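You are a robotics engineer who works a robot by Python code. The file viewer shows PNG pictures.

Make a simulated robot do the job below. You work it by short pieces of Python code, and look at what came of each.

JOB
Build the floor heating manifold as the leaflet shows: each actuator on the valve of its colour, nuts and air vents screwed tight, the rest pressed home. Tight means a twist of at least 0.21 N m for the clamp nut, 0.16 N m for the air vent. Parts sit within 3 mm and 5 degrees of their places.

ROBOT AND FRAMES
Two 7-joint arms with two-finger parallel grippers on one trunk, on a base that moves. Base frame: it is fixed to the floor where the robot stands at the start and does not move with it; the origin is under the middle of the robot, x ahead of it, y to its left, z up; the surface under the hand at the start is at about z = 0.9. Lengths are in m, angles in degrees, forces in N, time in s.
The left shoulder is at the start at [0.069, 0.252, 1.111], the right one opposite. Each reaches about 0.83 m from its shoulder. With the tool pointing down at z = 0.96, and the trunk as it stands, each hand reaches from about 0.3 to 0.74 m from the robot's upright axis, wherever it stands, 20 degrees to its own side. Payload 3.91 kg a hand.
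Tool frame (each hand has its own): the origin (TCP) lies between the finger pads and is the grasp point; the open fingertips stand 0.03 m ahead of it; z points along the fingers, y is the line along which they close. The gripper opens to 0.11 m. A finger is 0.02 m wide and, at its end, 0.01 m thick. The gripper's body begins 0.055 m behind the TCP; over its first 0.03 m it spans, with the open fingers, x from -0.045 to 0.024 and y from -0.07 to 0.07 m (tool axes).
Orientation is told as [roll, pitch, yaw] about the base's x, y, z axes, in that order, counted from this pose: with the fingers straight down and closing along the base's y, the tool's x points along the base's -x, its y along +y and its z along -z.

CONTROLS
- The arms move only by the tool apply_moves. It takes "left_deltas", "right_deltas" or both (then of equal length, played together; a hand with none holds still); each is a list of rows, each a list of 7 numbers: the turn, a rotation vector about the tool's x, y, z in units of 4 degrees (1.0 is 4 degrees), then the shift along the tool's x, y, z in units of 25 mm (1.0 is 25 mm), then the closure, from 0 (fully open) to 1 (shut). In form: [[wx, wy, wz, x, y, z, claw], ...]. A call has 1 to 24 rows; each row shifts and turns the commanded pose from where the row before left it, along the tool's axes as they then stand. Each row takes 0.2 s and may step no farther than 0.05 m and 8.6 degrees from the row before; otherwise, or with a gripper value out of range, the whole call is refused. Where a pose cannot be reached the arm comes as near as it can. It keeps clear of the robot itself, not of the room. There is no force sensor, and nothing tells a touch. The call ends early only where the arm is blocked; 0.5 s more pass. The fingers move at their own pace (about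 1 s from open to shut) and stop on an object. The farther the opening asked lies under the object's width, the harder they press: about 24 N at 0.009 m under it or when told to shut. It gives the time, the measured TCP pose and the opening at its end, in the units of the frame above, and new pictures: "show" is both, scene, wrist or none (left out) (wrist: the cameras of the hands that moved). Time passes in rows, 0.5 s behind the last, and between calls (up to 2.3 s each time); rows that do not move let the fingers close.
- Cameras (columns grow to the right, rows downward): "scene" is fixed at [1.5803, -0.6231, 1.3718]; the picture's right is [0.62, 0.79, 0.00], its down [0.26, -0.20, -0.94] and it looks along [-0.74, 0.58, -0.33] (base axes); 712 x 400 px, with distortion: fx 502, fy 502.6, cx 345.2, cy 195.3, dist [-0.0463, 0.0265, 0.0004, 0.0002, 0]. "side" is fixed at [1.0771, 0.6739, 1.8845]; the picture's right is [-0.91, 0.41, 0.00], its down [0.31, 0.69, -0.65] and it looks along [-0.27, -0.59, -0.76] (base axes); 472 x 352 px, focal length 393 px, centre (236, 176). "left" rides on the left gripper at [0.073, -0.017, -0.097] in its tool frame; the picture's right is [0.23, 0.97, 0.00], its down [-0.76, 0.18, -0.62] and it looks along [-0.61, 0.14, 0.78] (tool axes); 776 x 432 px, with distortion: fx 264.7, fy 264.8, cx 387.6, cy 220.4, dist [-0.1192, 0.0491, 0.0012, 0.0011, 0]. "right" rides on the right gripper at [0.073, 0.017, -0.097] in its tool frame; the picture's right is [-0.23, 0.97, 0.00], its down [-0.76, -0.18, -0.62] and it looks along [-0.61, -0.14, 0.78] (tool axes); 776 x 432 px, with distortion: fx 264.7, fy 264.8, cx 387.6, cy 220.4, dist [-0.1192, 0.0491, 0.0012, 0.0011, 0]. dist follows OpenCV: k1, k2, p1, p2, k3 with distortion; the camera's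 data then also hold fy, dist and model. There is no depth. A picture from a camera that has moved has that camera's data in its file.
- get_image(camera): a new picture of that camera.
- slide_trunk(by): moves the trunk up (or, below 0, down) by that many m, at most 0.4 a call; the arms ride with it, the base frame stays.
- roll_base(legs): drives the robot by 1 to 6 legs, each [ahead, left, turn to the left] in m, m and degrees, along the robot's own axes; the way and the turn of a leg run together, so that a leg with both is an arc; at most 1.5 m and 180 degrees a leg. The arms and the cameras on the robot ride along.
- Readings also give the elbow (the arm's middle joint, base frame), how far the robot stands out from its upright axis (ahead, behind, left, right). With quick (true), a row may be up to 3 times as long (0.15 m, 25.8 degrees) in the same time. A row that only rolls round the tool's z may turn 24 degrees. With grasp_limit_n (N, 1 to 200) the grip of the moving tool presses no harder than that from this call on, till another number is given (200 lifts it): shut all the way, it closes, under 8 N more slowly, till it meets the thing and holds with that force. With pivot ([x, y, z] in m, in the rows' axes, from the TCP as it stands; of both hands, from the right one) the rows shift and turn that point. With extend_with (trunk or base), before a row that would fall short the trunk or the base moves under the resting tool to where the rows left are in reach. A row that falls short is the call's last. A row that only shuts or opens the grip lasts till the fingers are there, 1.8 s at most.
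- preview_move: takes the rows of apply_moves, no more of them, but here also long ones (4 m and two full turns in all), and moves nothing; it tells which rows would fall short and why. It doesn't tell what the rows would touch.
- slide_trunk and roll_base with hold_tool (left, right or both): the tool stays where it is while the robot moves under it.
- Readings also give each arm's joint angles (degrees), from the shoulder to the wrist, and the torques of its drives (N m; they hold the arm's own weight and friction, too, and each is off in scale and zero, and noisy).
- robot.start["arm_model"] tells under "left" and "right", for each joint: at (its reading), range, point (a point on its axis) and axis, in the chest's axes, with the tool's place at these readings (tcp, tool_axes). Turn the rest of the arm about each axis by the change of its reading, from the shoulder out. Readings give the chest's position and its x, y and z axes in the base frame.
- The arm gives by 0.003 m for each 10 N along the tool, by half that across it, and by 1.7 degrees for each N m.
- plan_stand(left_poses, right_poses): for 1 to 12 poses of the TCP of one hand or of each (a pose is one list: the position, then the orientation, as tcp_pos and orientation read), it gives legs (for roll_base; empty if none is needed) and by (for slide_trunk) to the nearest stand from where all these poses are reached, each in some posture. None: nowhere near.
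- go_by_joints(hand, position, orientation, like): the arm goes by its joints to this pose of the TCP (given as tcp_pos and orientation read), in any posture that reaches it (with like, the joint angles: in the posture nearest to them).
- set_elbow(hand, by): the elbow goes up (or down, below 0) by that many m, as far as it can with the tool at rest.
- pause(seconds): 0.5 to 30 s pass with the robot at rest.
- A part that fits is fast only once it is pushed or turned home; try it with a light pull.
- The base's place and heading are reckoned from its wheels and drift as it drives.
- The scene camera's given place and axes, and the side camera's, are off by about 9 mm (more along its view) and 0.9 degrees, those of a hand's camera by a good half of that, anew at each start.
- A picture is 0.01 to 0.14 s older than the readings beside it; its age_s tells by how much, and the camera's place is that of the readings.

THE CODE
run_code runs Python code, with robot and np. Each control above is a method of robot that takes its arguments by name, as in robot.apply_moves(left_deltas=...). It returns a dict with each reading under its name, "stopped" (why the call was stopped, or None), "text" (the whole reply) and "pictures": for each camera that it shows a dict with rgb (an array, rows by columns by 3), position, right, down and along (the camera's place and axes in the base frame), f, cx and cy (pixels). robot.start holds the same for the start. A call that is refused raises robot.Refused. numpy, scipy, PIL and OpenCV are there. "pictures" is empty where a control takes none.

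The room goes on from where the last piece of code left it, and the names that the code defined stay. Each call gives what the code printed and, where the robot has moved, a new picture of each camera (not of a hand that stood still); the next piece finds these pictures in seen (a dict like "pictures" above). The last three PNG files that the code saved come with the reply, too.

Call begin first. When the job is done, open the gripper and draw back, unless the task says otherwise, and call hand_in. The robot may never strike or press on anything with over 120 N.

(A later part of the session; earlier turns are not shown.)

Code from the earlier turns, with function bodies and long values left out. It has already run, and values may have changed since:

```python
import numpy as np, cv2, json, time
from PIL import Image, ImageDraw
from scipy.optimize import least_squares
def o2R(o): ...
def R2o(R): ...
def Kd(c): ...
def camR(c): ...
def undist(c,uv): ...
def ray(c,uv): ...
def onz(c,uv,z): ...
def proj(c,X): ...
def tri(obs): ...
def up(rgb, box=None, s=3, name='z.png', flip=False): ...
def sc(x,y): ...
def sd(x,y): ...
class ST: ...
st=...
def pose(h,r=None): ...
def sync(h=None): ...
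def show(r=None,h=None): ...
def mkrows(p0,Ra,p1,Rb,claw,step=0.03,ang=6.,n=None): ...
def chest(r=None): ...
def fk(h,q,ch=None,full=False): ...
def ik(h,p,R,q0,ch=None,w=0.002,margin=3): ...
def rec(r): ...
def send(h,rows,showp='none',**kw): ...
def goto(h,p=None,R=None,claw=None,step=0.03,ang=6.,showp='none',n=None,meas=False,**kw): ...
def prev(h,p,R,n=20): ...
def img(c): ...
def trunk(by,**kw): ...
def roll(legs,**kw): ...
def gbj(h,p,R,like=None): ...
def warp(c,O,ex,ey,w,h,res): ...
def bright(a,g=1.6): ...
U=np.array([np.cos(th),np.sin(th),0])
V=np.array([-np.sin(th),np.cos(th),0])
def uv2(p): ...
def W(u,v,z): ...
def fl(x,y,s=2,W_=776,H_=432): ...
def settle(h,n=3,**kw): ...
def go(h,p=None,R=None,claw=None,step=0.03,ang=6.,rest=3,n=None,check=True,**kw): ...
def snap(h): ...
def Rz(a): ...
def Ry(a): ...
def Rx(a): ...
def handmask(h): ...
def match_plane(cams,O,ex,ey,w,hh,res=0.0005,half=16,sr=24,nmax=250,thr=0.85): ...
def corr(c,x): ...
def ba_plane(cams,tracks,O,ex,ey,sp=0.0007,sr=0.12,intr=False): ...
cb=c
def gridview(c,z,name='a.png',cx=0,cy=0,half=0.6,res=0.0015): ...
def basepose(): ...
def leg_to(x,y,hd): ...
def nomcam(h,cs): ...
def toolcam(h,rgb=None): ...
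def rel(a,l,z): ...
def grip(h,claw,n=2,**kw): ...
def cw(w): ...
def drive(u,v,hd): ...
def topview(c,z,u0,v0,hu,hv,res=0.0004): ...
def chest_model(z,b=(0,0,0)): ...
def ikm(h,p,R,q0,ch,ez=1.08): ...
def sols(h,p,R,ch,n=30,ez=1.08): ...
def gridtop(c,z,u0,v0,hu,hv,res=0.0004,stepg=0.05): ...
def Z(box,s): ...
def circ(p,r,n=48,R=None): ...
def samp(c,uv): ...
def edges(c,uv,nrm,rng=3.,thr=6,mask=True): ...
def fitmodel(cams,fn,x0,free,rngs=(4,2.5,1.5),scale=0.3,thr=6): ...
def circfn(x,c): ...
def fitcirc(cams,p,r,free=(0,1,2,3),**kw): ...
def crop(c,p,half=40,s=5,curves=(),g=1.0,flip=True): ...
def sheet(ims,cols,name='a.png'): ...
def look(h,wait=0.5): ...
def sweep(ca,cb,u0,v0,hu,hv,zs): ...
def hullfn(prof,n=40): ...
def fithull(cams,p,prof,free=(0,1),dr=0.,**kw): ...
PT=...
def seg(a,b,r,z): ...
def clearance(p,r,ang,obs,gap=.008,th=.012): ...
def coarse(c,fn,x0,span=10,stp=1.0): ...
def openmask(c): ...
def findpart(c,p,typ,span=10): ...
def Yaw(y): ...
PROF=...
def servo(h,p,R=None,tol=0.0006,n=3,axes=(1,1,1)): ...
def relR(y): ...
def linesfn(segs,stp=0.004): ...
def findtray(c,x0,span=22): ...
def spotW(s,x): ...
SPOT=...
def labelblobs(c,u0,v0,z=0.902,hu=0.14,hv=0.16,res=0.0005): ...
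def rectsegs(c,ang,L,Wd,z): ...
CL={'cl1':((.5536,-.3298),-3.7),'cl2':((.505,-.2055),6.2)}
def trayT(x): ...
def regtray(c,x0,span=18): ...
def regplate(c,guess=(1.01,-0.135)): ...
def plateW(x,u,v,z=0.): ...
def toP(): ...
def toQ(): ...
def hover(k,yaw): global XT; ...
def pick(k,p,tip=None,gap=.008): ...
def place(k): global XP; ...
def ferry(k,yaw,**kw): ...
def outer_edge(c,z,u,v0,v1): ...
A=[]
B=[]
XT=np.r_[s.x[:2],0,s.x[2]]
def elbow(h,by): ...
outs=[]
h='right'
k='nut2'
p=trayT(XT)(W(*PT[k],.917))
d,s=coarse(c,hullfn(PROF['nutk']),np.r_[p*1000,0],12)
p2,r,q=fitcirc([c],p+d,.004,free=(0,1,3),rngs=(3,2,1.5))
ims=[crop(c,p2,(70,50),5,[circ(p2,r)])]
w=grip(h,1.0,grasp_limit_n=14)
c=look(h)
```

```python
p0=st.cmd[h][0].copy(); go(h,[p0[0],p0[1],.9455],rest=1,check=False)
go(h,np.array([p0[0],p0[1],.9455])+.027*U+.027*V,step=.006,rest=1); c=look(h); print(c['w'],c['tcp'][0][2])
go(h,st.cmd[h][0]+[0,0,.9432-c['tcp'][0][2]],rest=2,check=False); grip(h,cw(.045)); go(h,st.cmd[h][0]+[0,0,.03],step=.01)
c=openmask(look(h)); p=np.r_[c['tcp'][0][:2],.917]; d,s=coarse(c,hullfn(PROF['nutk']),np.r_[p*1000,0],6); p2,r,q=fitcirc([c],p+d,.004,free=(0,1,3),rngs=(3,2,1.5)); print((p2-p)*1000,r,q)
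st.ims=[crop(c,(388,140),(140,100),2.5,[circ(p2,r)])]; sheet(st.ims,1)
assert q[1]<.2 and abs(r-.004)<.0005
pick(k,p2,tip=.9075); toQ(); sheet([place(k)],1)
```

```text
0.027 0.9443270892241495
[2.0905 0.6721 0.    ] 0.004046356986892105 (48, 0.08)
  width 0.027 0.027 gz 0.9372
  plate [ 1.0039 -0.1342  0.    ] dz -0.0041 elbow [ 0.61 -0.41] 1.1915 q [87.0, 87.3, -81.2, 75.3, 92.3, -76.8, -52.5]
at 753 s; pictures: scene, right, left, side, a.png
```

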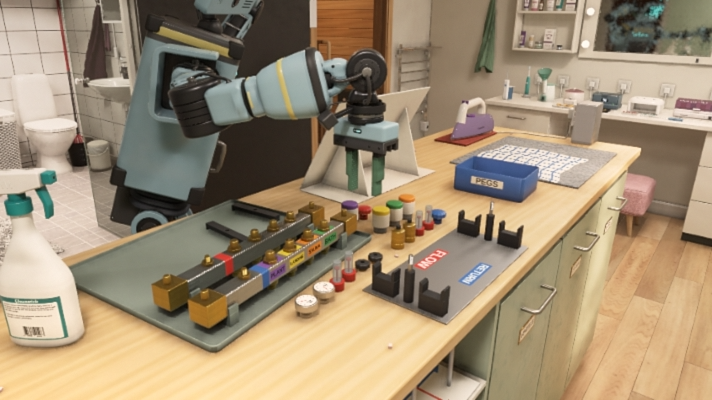

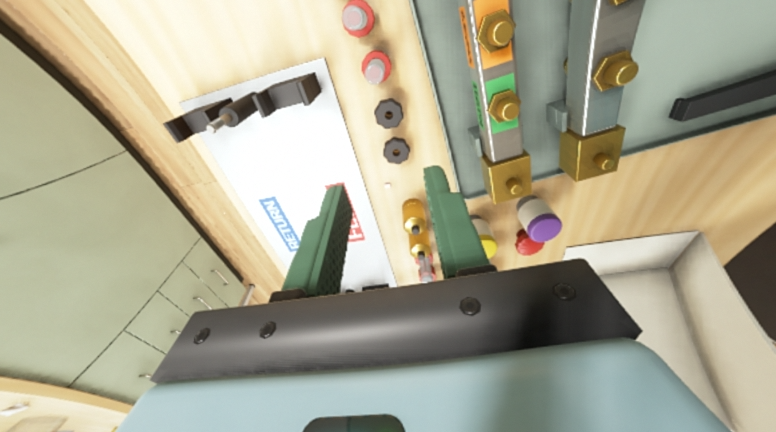

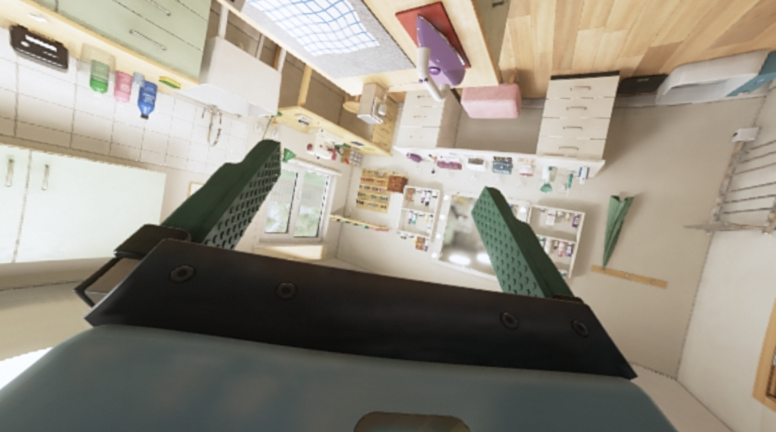

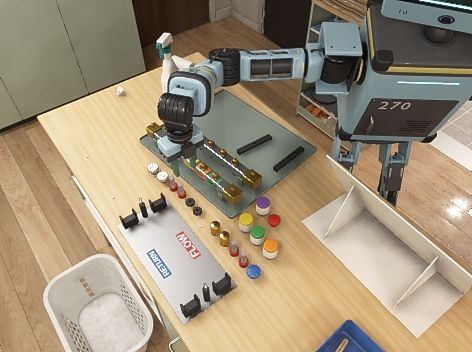

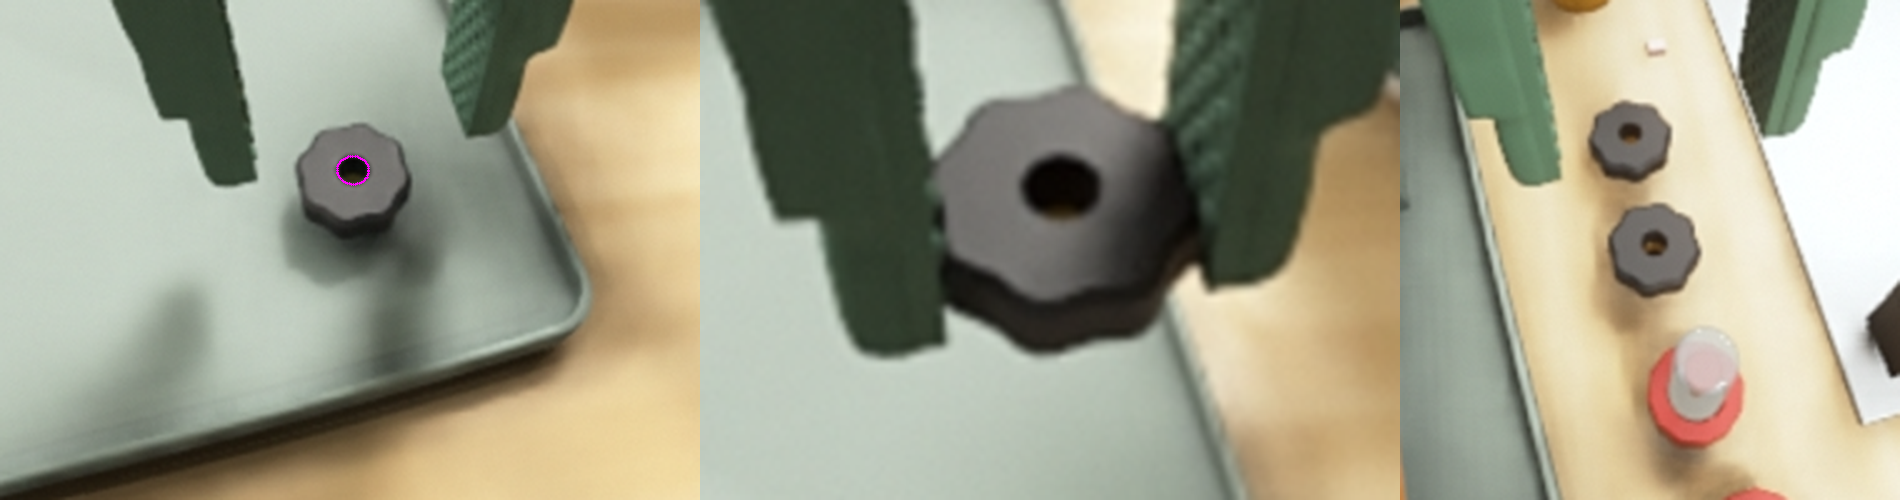

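```python
def clampfn(z_top=None):
    segs=[((.069,.009,0),(-.069,.009,0)),((.069,-.009,0),(-.069,-.009,0)),((.069,-.007,0),(.069,.007,0)),((-.069,-.007,0),(-.069,.007,0))]
    lf=linesfn(segs,.005); Xh,Th=circfn(np.array([0,0,0,4.3]),None)
    def fn(x,c):
        X,T=lf(x,c); R=Rz(x[3]); return np.vstack([X,Xh@R.T+x[:3]/1000]),np.vstack([T,Th@R.T])
    return fn
def findclamp(c,p,ang,span=12):
    openmask(c); fn=clampfn(); x=np.r_[np.array(p)*1000,ang]; d,s=coarse(c,fn,x,span); x[:3]+=d*1000
    x,q=fitmodel([c],fn,x,(0,1,3),rngs=(3,2,1.5)); return x,q,fn(x,c)[0]
toP(); p=trayT(XT)(W(*CL['cl1'][0],.918))
go(h,[p[0],p[1],1.07],Yaw(-3.7),claw=cw(.05),rest=0); go(h,[p[0],p[1],1.0]); c=look(h)
x,q,X=findclamp(c,p,13.5-3.7); print(x[:3]-p*1000,x[3]-13.5,q); ims=[crop(c,(388,140),(140,100),2.5,[X])]; sheet(ims,1)
assert q[1]<.4
p=x[:3]/1000; go(h,[p[0],p[1],.97],o2R([0,0,x[3]]),claw=cw(.036)); go(h,[p[0],p[1],.9375],step=.012); servo(h,[p[0],p[1],.9375],tol=.001,n=2)
w=grip(h,1.0,grasp_limit_n=20); c=look(h); GZ={'right':c['tcp'][0][2]}; go(h,st.cmd[h][0]+[0,0,.02],step=.01,rest=0); go(h,[p[0],p[1],1.10]); c=look(h); print(w,c['w'],GZ)
ims.append(crop(c,(388,190),(140,100),2.5)); sheet(ims,2)
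go(h,rel(.36,-.25,1.30),relR(0)@Ry(0),step=.04); show()
```

```text
[0.6718 2.2236 0.    ] -3.4013507295411696 (95, 0.35)
0.019 0.019 {'right': np.float64(0.9387817552382124)}
left pos [0.4886, 0.1773, 1.4411] ori [-0.2, -55.1, 6.0] w 0.1099 q [159.3, 48.1, -74.9, 115.8, -87.8, 101.8, -112.3] elb [0.278, 0.4256, 1.3948]
right pos [0.5159, -0.2888, 1.299] ori [0.2, -0.1, 5.9] w 0.019 q [146.6, 51.0, -84.2, 107.7, 125.8, -113.8, 65.7] elb [0.4072, -0.5391, 1.3464]
base [0.1345, -0.0763, 5.7] trunk [-0.46, 0.054] chest [0.1573, -0.0713, 1.2106] out [0.408, 0.28, 0.551, 0.561]
at 774 s; pictures: scene, right, left, side, a.png
```

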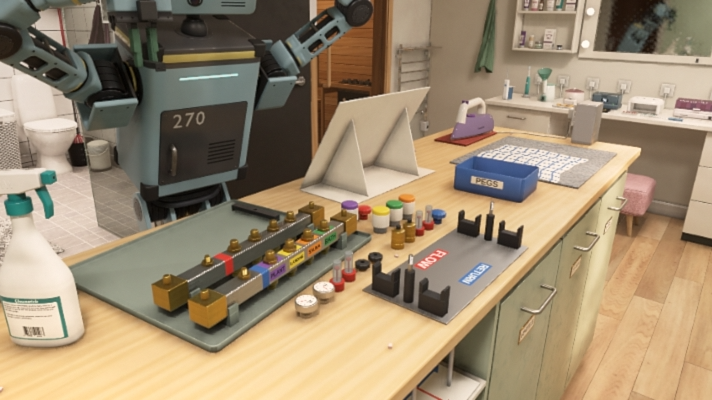

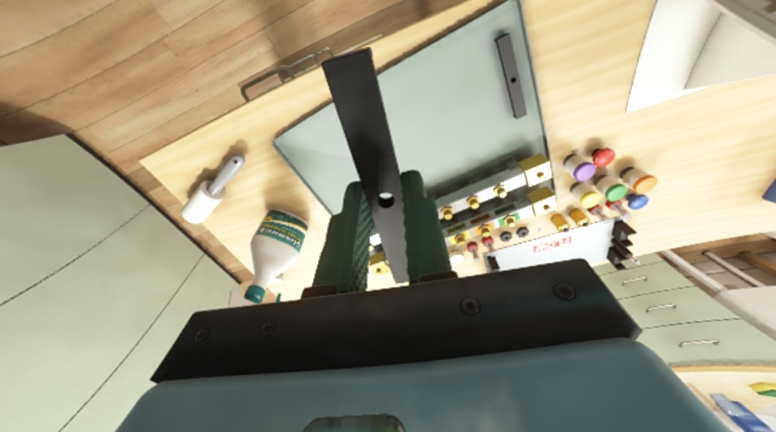

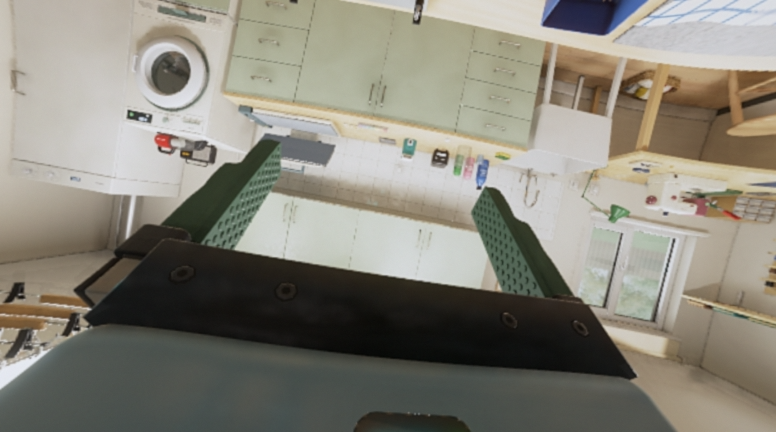

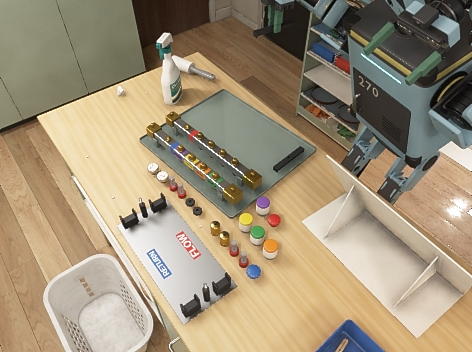

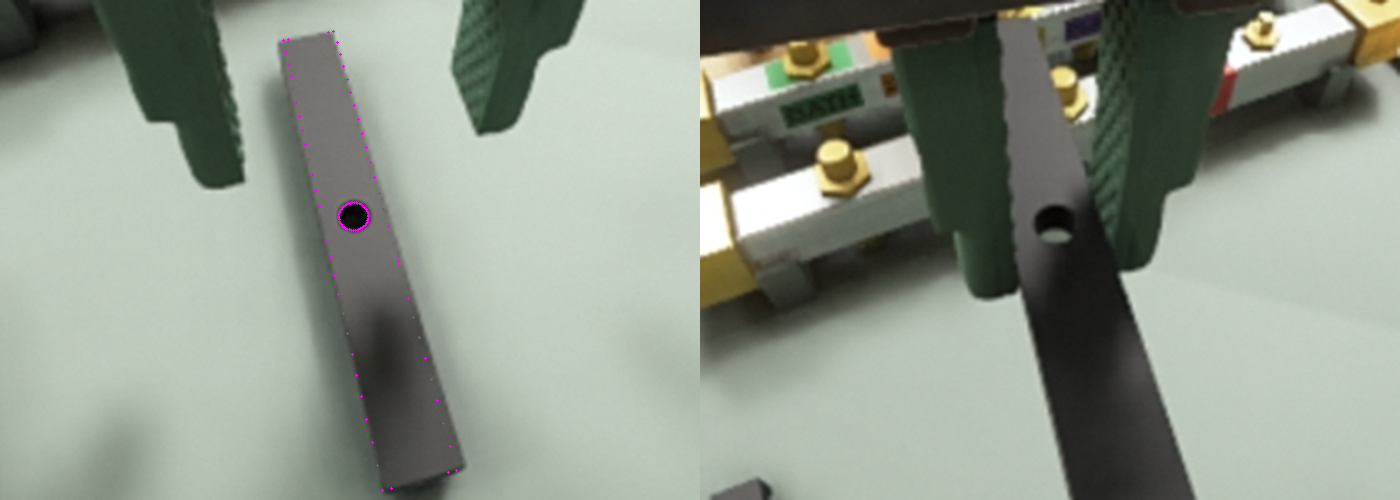

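```python
q0=np.array(st.r['left_joint angles'])
path=[[145,45,-85,85,-88,60,-112],[142,48,-90,75,-88,8,-112],[142,48,-90,75,-20,0,-50],[142,48,-90,75,50,0,20],[142,48,-90,75,100,-15,54],[142,48,-90,90,100,-70,54]]
qa=q0
for qb in path:
    for s in (.5,1):
        p,R,pts,_=fk('left',qa+(np.array(qb)-qa)*s,full=True); print(np.round(uv2(p),2),round(p[2],2),np.round(R[:,2],2),'elb',np.round(uv2(pts[3]),2),round(pts[3][2],2),'wr',np.round(uv2(pts[5]),2),round(pts[5][2],2))
    qa=np.array(qb,float)
print(uv2(pose('right')[0]))
```

```text
[0.62 0.03] 1.45 [ 0.81 -0.19 -0.56] elb [0.4  0.34] 1.38 wr [0.48 0.1 ] 1.56
[0.73 0.03] 1.45 [ 0.85 -0.31 -0.42] elb [0.42 0.33] 1.36 wr [0.59 0.13] 1.53
[0.77 0.04] 1.51 [ 0.92 -0.4  -0.04] elb [0.42 0.33] 1.35 wr [0.62 0.16] 1.51
[0.79 0.09] 1.56 [ 0.86 -0.37  0.36] elb [0.42 0.34] 1.34 wr [0.65 0.19] 1.49
[0.78 0.08] 1.58 [ 0.81 -0.41  0.43] elb [0.42 0.34] 1.34 wr [0.65 0.19] 1.49
[0.78 0.09] 1.59 [ 0.79 -0.38  0.49] elb [0.42 0.34] 1.34 wr [0.65 0.19] 1.49
[0.78 0.09] 1.59 [ 0.79 -0.38  0.49] elb [0.42 0.34] 1.34 wr [0.65 0.19] 1.49
[0.78 0.09] 1.59 [ 0.79 -0.38  0.49] elb [0.42 0.34] 1.34 wr [0.65 0.19] 1.49
[0.79 0.09] 1.57 [ 0.86 -0.34  0.38] elb [0.42 0.34] 1.34 wr [0.65 0.19] 1.49
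[0.79 0.08] 1.54 [ 0.89 -0.39  0.24] elb [0.42 0.34] 1.34 wr [0.65 0.19] 1.49
[0.77 0.04] 1.43 [ 0.86 -0.43 -0.26] elb [0.42 0.34] 1.34 wr [0.63 0.16] 1.48
[0.71 0.05] 1.34 [ 0.66 -0.29 -0.7 ] elb [0.42 0.34] 1.34 wr [0.61 0.13] 1.47
[ 0.4342 -0.4013]
at 774 s; pictures: none, as the robot has not moved
```

```python
for qb in path:
    qb=np.array(qb,float); qb[0]-=4; p,R=fk('left',qb)
    try: gbj('left',p,R,like=qb); print(st.r['left_joint angles'])
    except robot.Refused as e: print('refused',qb,e); break
show()
```

```text
[137.5, 44.6, -80.3, 84.8, -90.2, 62.3, -112.1]
[136.3, 48.1, -86.6, 75.4, -92.4, 9.7, -109.3]
[138.3, 47.8, -90.0, 74.9, -29.6, 0.0, -40.0]
[137.4, 48.2, -89.2, 75.3, 39.8, -0.1, 29.7]
[132.2, 48.0, -83.0, 75.2, 94.8, -17.7, 55.4]
[138.7, 48.1, -93.1, 90.3, 100.8, -67.9, 53.8]
left pos [0.6882, 0.213, 1.314] ori [-30.4, -32.2, 22.8] w 0.1099 q [138.7, 48.1, -93.1, 90.3, 100.8, -67.9, 53.8] elb [0.33, 0.431, 1.3373]
right pos [0.516, -0.289, 1.2988] ori [0.4, -0.1, 5.9] w 0.019 q [145.2, 51.4, -85.9, 108.4, 124.9, -112.3, 64.9] elb [0.4008, -0.5403, 1.3558]
base [0.1345, -0.0763, 5.7] trunk [-0.465, 0.049] chest [0.1539, -0.0716, 1.2184] out [0.606, 0.28, 0.549, 0.562]
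at 787 s; pictures: scene, left, side
```

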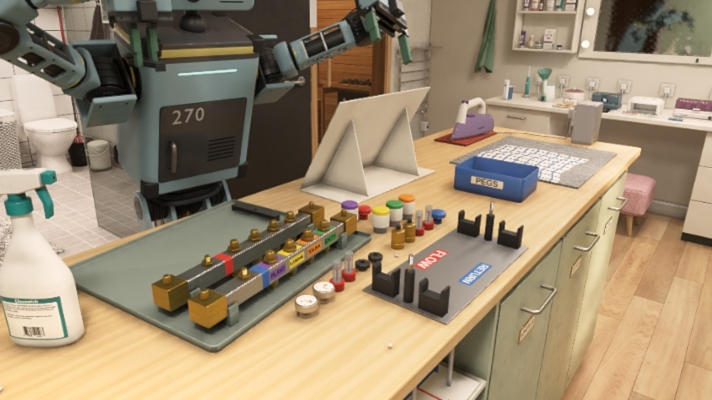

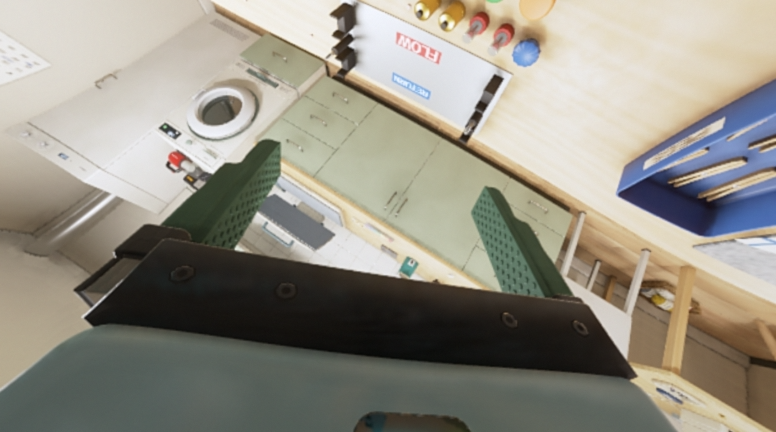

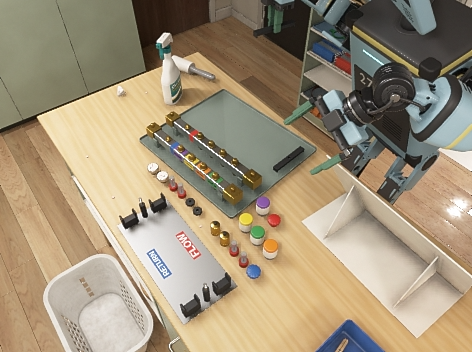

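```python
h='left'; go(h,rel(.45,.22,1.30),relR(0)@Rz(0),step=.04)
drive(.05,-.42,0)
p=trayT(XT)(W(*CL['cl2'][0],.918))
go(h,[p[0],p[1],1.08],Yaw(6.2),claw=cw(.05),rest=0); go(h,[p[0],p[1],1.0]); c=look(h); show(h=h)
x,q,X=findclamp(c,p,13.5+6.5,16); print(x[:3]-p*1000,x[3]-13.5,q); ims=[crop(c,(388,140),(140,100),2.5,[X])]; sheet(ims,1)
assert q[1]<.5
p=x[:3]/1000; go(h,[p[0],p[1],.97],o2R([0,0,x[3]]),claw=cw(.032)); servo(h,[p[0],p[1],.97],tol=.001,n=2); go(h,st.cmd[h][0]*[1,1,0]+[0,0,.9385],step=.012); servo(h,[p[0],p[1],.9385],tol=.001,n=2)
w=grip(h,1.0,grasp_limit_n=20); c=look(h); GZ['left']=c['tcp'][0][2]; go(h,st.cmd[h][0]+[0,0,.02],step=.01,rest=0); go(h,[p[0],p[1],1.10]); c=look(h); print(w,c['w'],GZ)
ims.append(crop(c,(388,190),(140,100),2.5)); sheet(ims,2)
```

```text
base uv [ 0.0551 -0.4082] hd 0.3000000000000007
left pos [0.54, -0.074, 1.0005] ori [0.1, -0.2, 19.6] w 0.0494 q [124.1, 44.3, -112.9, 110.4, 96.3, -75.2, 69.1] elb [0.3242, 0.1305, 1.2642]
[1.0941 4.7541 0.    ] 5.589058253546892 (74, 0.35)
0.0191 0.0191 {'right': np.float64(0.9387817552382124), 'left': np.float64(0.9379783984518814)}
at 808 s; pictures: scene, right, left, side, a.png
```

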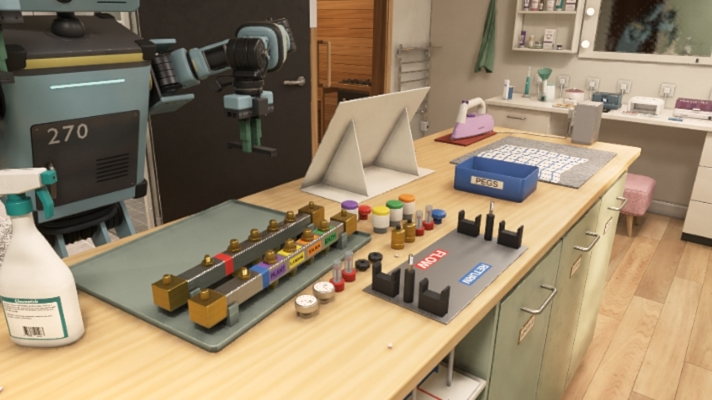

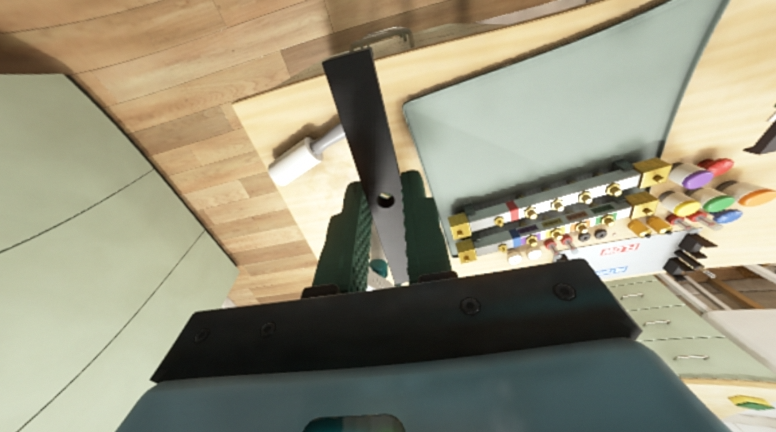

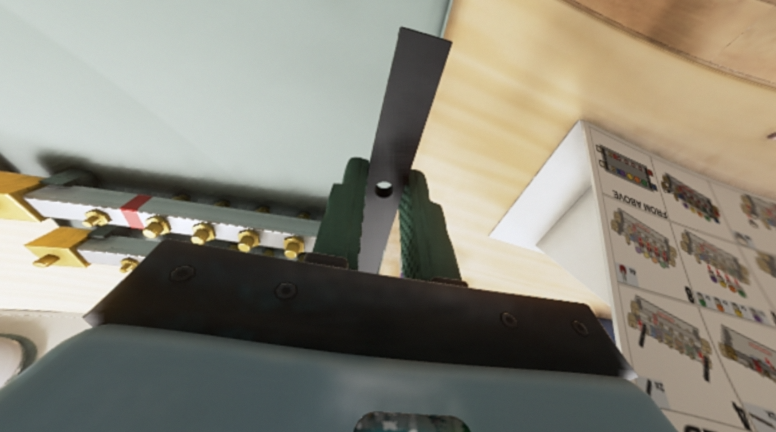

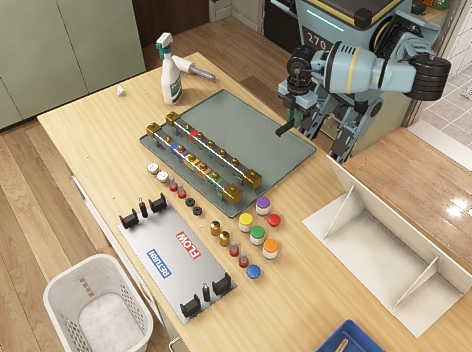

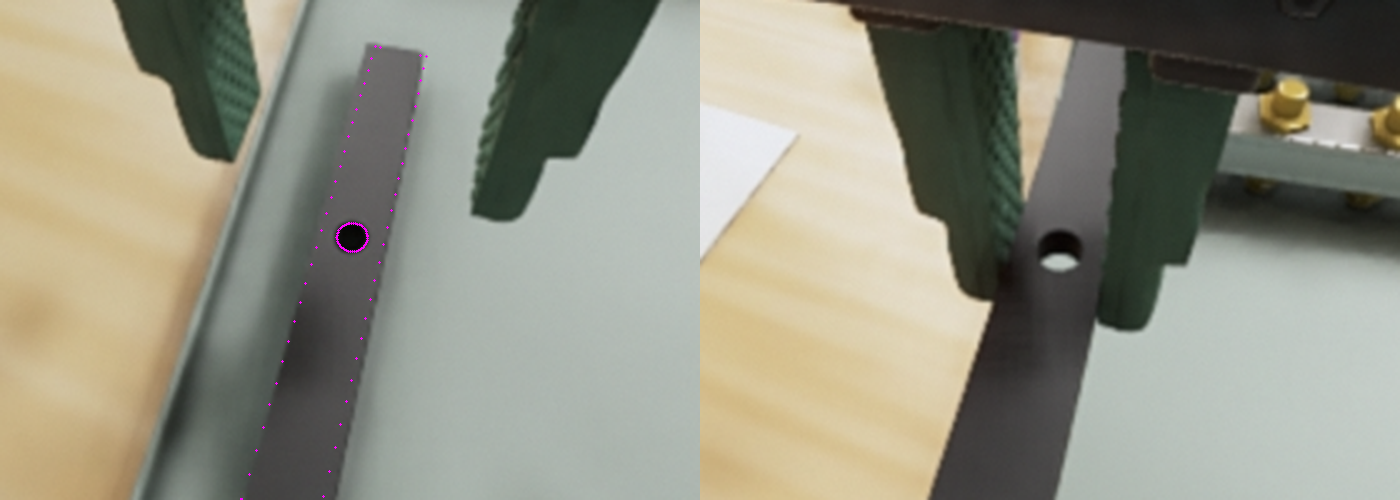

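```python
for uv in [(655,70),(585,228),(537,42)]: print(uv,uv2(onz(cb,uv,0)))
go('left',rel(.42,.20,1.22),relR(0),step=.04); go('left',rel(.42,.20,1.32),relR(0)@Ry(-15),step=.04)
go('right',rel(.42,-.20,1.32),relR(0)@Ry(-15),step=.04); show()
drive(-.08,.5,0)
```

```text
(655, 70) [-1.0284 -0.475 ]
(585, 228) [-1.2061  0.3966]
(537, 42) [-0.4876 -0.5392]
left pos [0.5132, -0.0901, 1.3188] ori [0.2, -14.9, 13.6] w 0.0191 q [153.2, 42.3, -94.4, 102.1, 114.8, -100.7, 61.3] elb [0.2667, 0.1083, 1.3921]
right pos [0.6031, -0.4756, 1.322] ori [-0.1, -15.2, 13.7] w 0.019 q [146.2, 40.4, -84.3, 101.8, 111.5, -105.7, 65.1] elb [0.5013, -0.7622, 1.3734]
base [0.1489, -0.3841, 13.8] trunk [-0.463, 0.051] chest [0.1688, -0.3837, 1.2138] out [0.454, 0.28, 0.522, 0.514]
base uv [-0.0762  0.489 ] hd -0.5
at 821 s; pictures: scene, right, left, side
```

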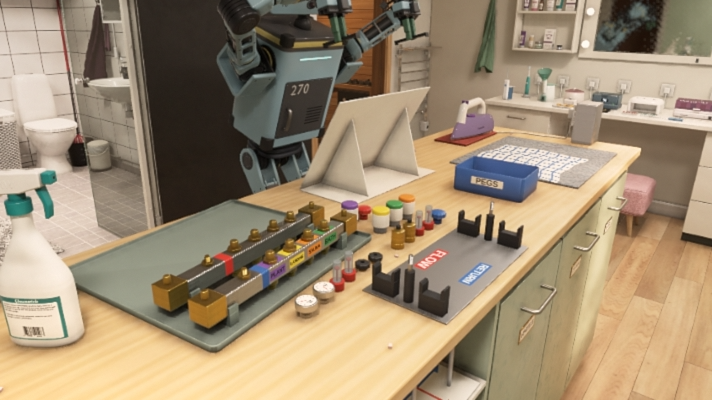

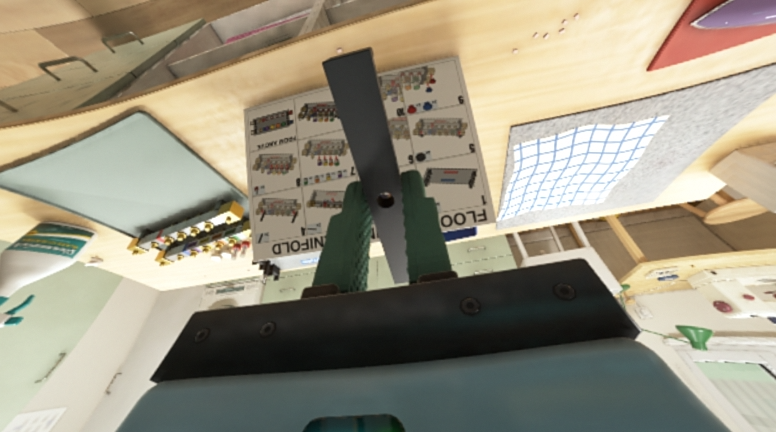

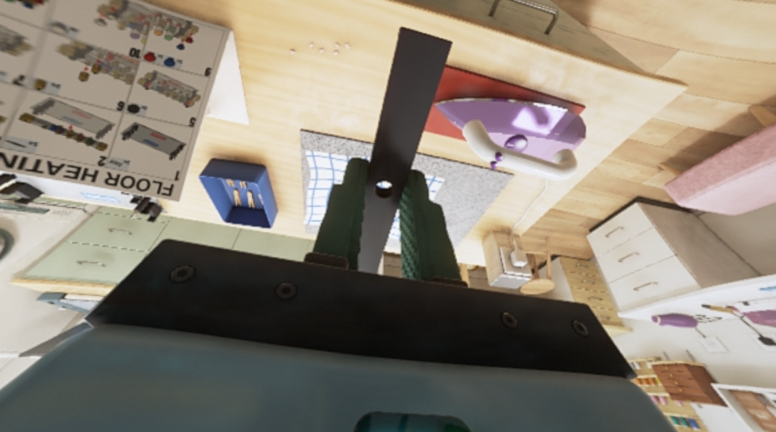

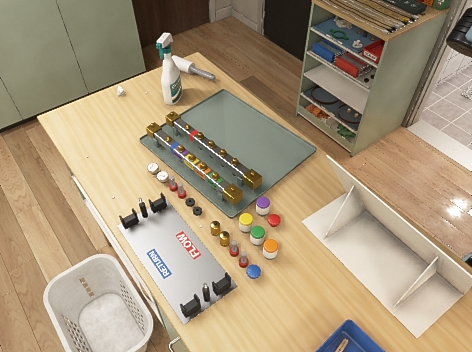

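```python
drive(-.08,1.80,0)
def floormap(cs,u0,v0,hu,hv,z=0,res=.004,name='a.png'):
    outs=[]
    for c in cs:
        o=topview(c,z,u0,v0,hu,hv,res).copy()
        for u in np.arange(np.ceil((u0-hu)*4)/4,u0+hu,.25):
            y=int((u0+hu-u)/res); cv2.line(o,(0,y),(o.shape[1],y),(255,0,0),1); cv2.putText(o,'%.2f'%u,(2,y-2),0,.4,(0,0,255),1)
        for v in np.arange(np.ceil((v0-hv)*4)/4,v0+hv,.25):
            x=int((v0+hv-v)/res); cv2.line(o,(x,0),(x,o.shape[0]),(255,0,0),1); cv2.putText(o,'%.2f'%v,(x+2,12),0,.4,(0,0,255),1)
        outs.append(o)
    Image.fromarray(np.hstack(outs)).save(name)
floormap([look('left'),look('right')],1.4,1.8,1.3,1.3)
```

```text
base uv [-0.0863  1.8275] hd 0.1999999999999993
at 834 s; pictures: scene, right, left, side, a.png
```

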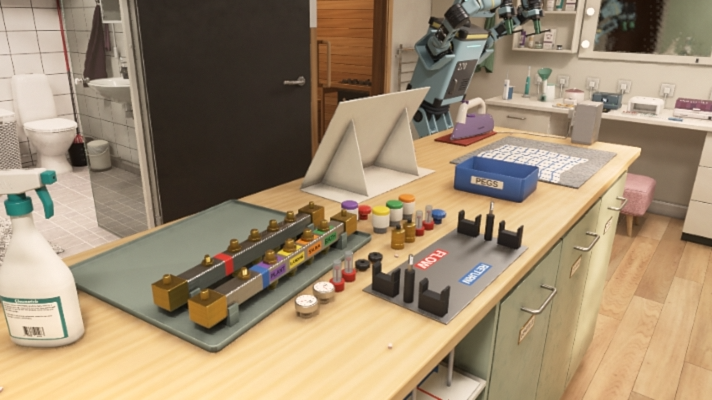

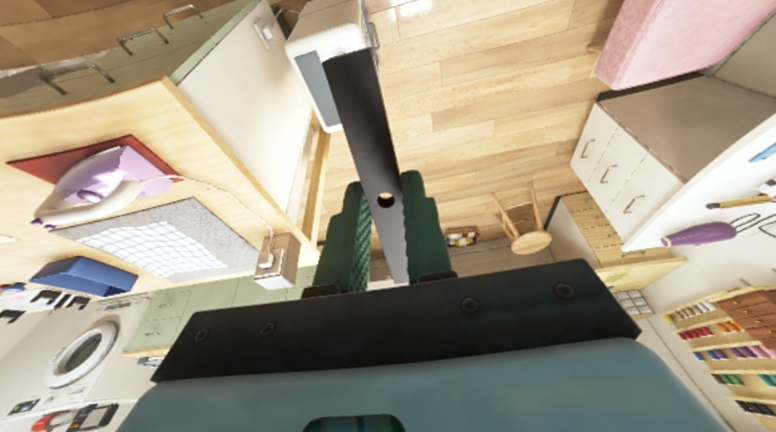

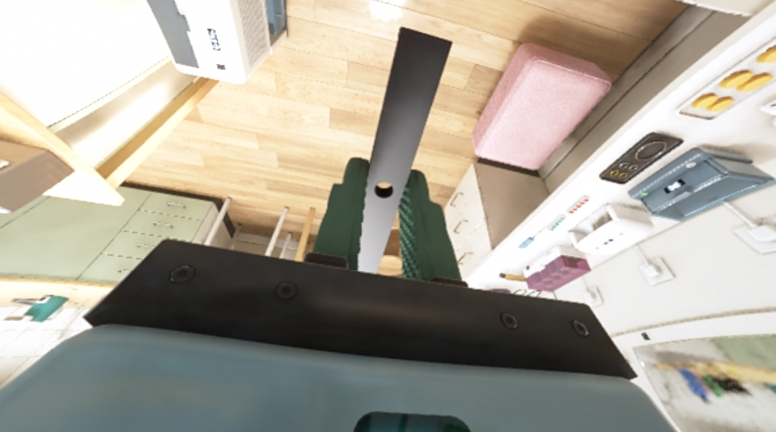

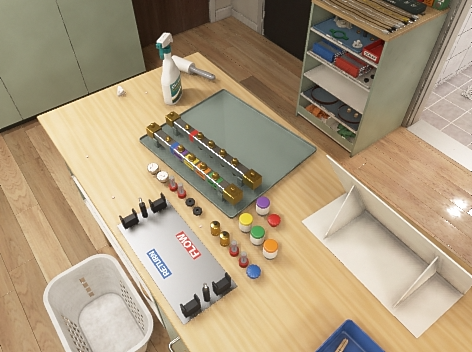

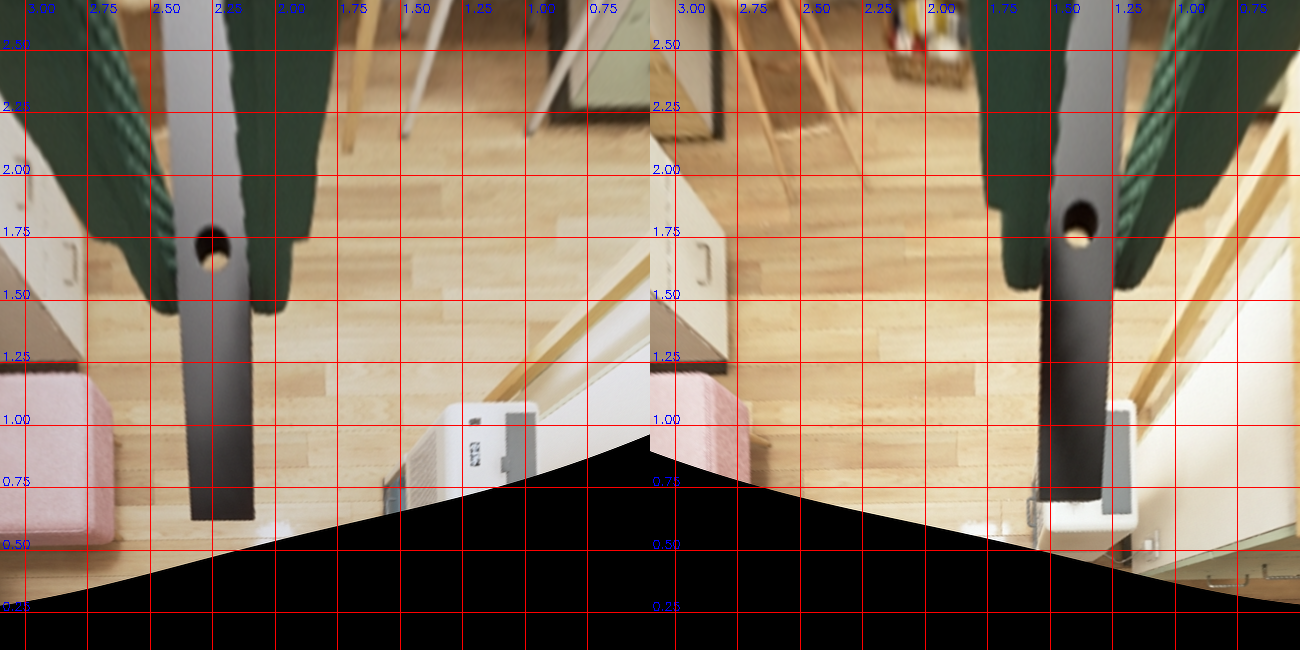

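```python
drive(-.08,2.07,0); drive(1.30,2.07,0); drive(1.55,1.75,0); roll([[0,0,-90.]]); print(uv2(basepose()),basepose()[2]-13.5)
floormap([look('left'),look('right')],1.55,0.3,1.0,1.3)
```

```text
base uv [-0.0833  2.0664] hd 0.0
base uv [1.297  2.0432] hd -1.6999999999999993
base uv [1.5399 1.754 ] hd -0.40000000000000036
[1.5417 1.7566] -87.6
at 852 s; pictures: scene, right, left, side, a.png
```

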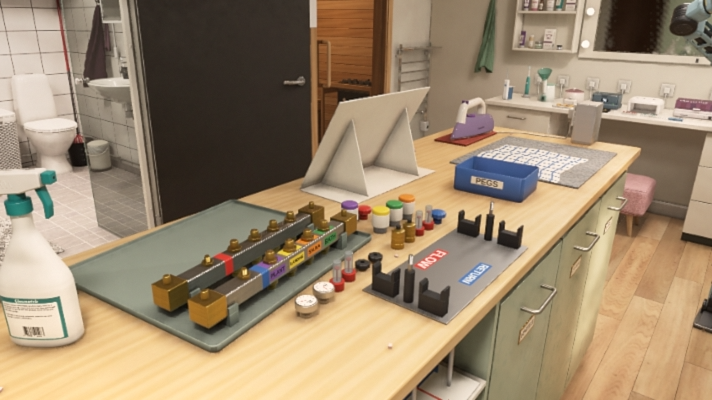

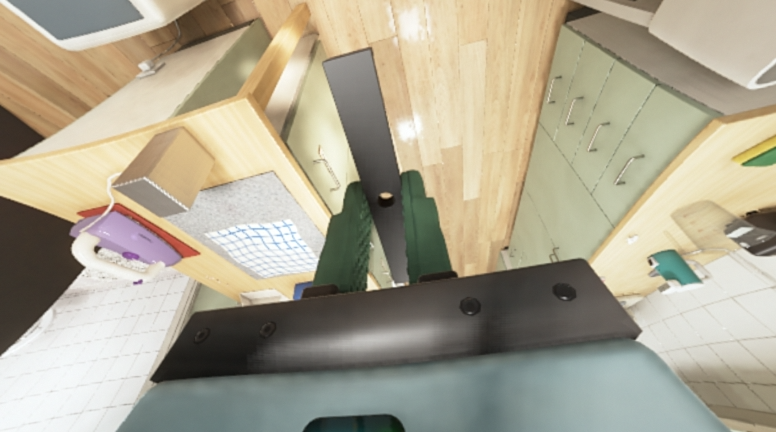

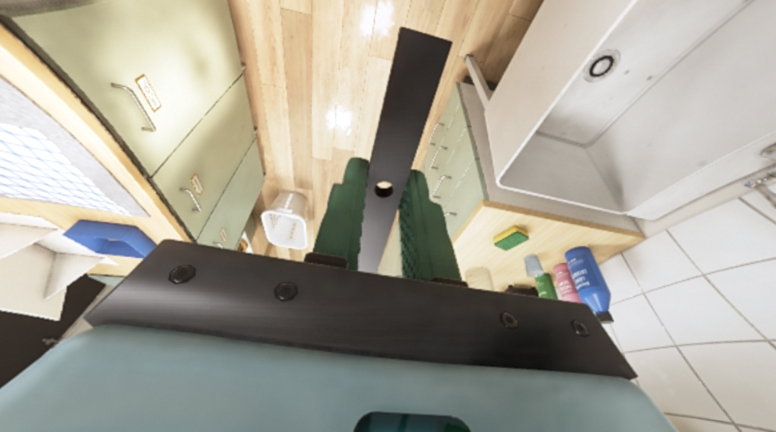

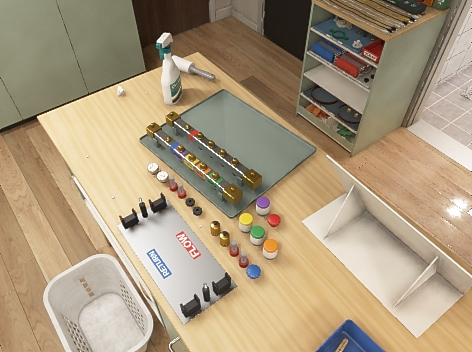

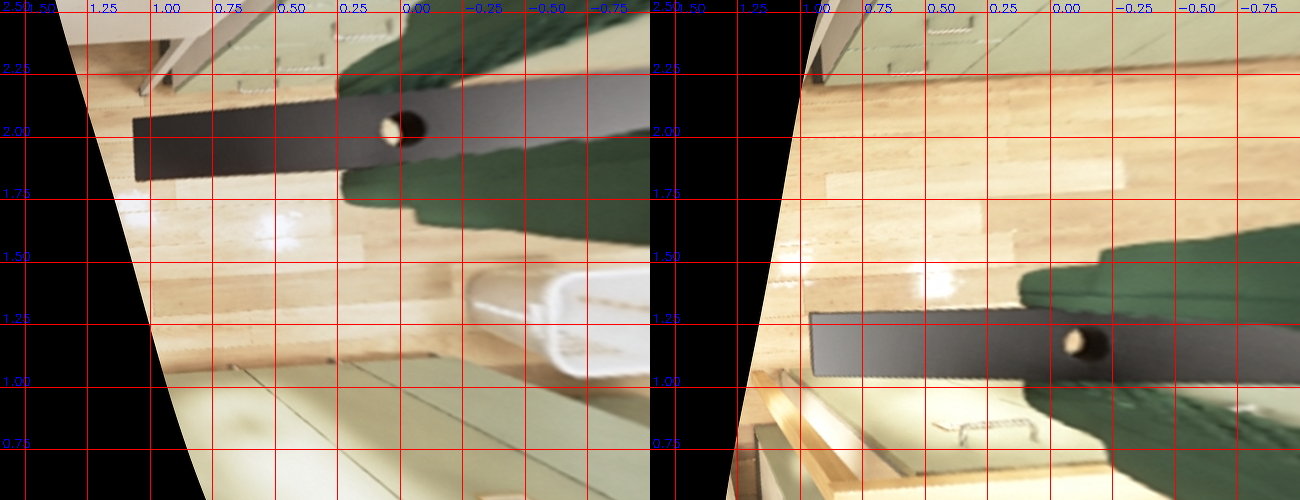

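```python
c=look('right')
a=onz(c,(251,96),.9); b=onz(c,(332,212),.9); e=onz(c,(0,163),.9); print(uv2(a),uv2(b),uv2(e))
lib12=r'''
def setframe(org,hd):
    global ORG,HD,U,V
    ORG=np.array([org[0],org[1],0.]); HD=float(hd); t=np.radians(hd); U=np.array([np.cos(t),np.sin(t),0]); V=np.array([-np.sin(t),np.cos(t),0])
def uv2(p): d=np.array([p[0]-ORG[0],p[1]-ORG[1]]); return np.array([d@U[:2],d@V[:2]])
def W(u,v,z): return ORG+u*U+v*V+np.array([0,0,z])
def duv(d): return np.array([d@U,d@V,d[2]])
def Yaw(y): return o2R([0,0,HD+y])
def anchor(p,uv,hd):
    t=np.radians(hd); setframe([p[0]-uv[0]*np.cos(t)+uv[1]*np.sin(t),p[1]-uv[0]*np.sin(t)-uv[1]*np.cos(t)],hd)
def where():
    b=basepose(); return np.r_[uv2(b),(b[2]-HD+180)%360-180]
def drive(u,v,hd):
    p=W(u,v,0); l=leg_to(p[0],p[1],HD+hd); legs=[]
    if np.hypot(l[0],l[1])>0.004: legs.append([l[0],l[1],0.])
    if abs(l[2])>0.5: legs.append([0.,0.,l[2]])
    if legs: roll(legs)
    print('base',where())
'''
open('lib12.py','w').write(lib12); exec(lib12)
d=a-b; ang=np.degrees(np.arctan2(d[1],d[0]))-90; d2=a-e; print(ang,np.degrees(np.arctan2(d2[1],d2[0])))
anchor(a,(1.107,1.21),13.5+2.8); print(where())
drive(1.58,0.75,-90)
cl,cr=look('left'),look('right'); floormap([cl,cr],1.4,-0.1,0.7,0.9,res=.003)
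```

```text
[1.1103 1.2262] [1.1454 0.851 ] [0.5011 1.1903]
18.848825700787685 16.880510690924368
[  1.5638   1.7187 -90.4   ]
base [  1.5726   0.7512 -90.3   ]
at 859 s; pictures: scene, right, left, side, a.png
```

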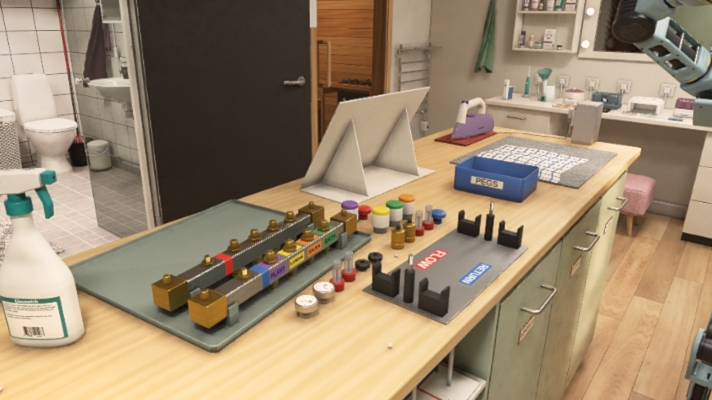

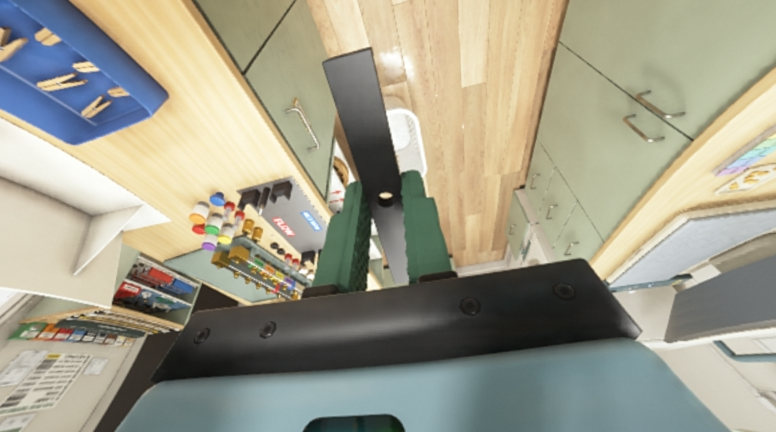

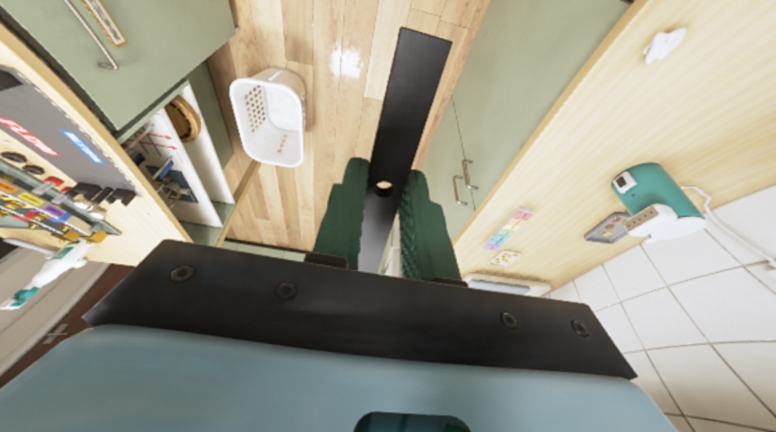

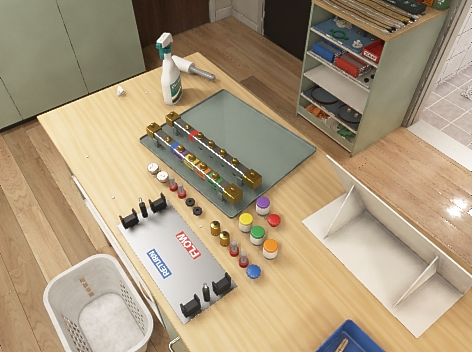

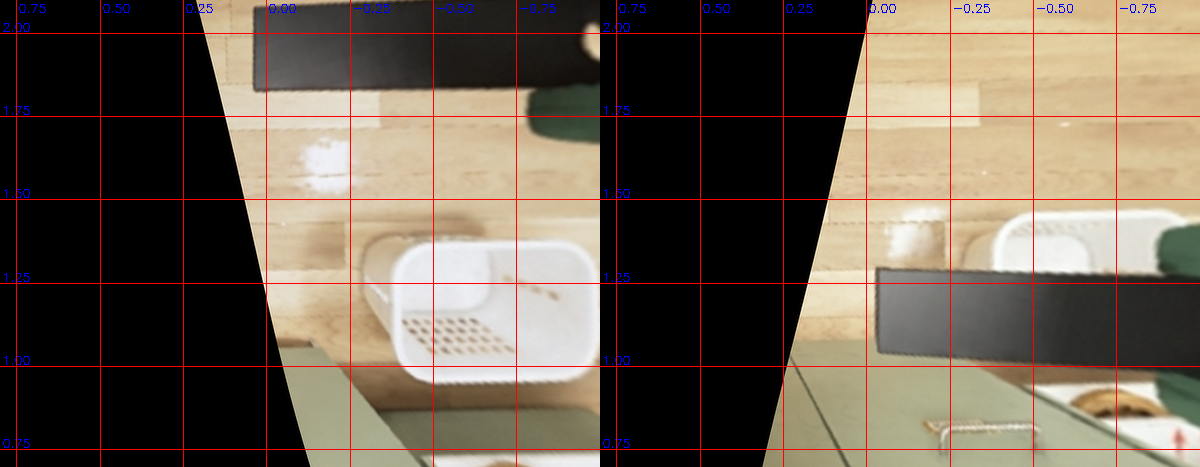

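```python
drive(1.58,0.25,-90); roll([[0,0,-90.]]); drive(1.50,0.10,180)
go('left',W(1.06,-0.05,1.22),Yaw(180),step=.04); go('left',W(1.04,-0.03,1.10),Yaw(180)); c=look('left'); show()
b=labelblobs(c,1.01,-0.135,hu=.16,hv=.2); print(b)
Image.fromarray(gridtop(c,.902,.95,-.15,.2,.35,.0006)).save('a.png')
```

```text
base [  1.5807   0.2384 -90.3   ]
base [  1.4995   0.0998 179.6   ]
left pos [1.0766, 0.2447, 1.1038] ori [0.1, -0.3, -163.9] w 0.0191 q [130.7, 31.8, -103.6, 103.6, 107.7, -84.4, 68.8] elb [1.2908, 0.0215, 1.3198]
right pos [1.0234, 0.5612, 1.3219] ori [0.0, -15.2, -163.8] w 0.019 q [145.9, 40.4, -84.5, 101.8, 111.4, -105.6, 65.1] elb [1.1156, 0.8512, 1.3752]
base [1.4818, 0.4964, -164.1] trunk [-0.462, 0.052] chest [1.4614, 0.4897, 1.2138] out [0.506, 0.28, 0.471, 0.513]
{'flow': (0.003366910934448235, array([ 0.971 , -0.1625]), 0.10189075469970703, 0.02747615623474121, -2.3859405517578125), 'ret': (0.0002713851928710896, array([ 1.0675, -0.1588]), 0.09993148803710938, 0.02579712677001953, -2.1211013793945312)}
at 872 s; pictures: scene, right, left, side, a.png
```

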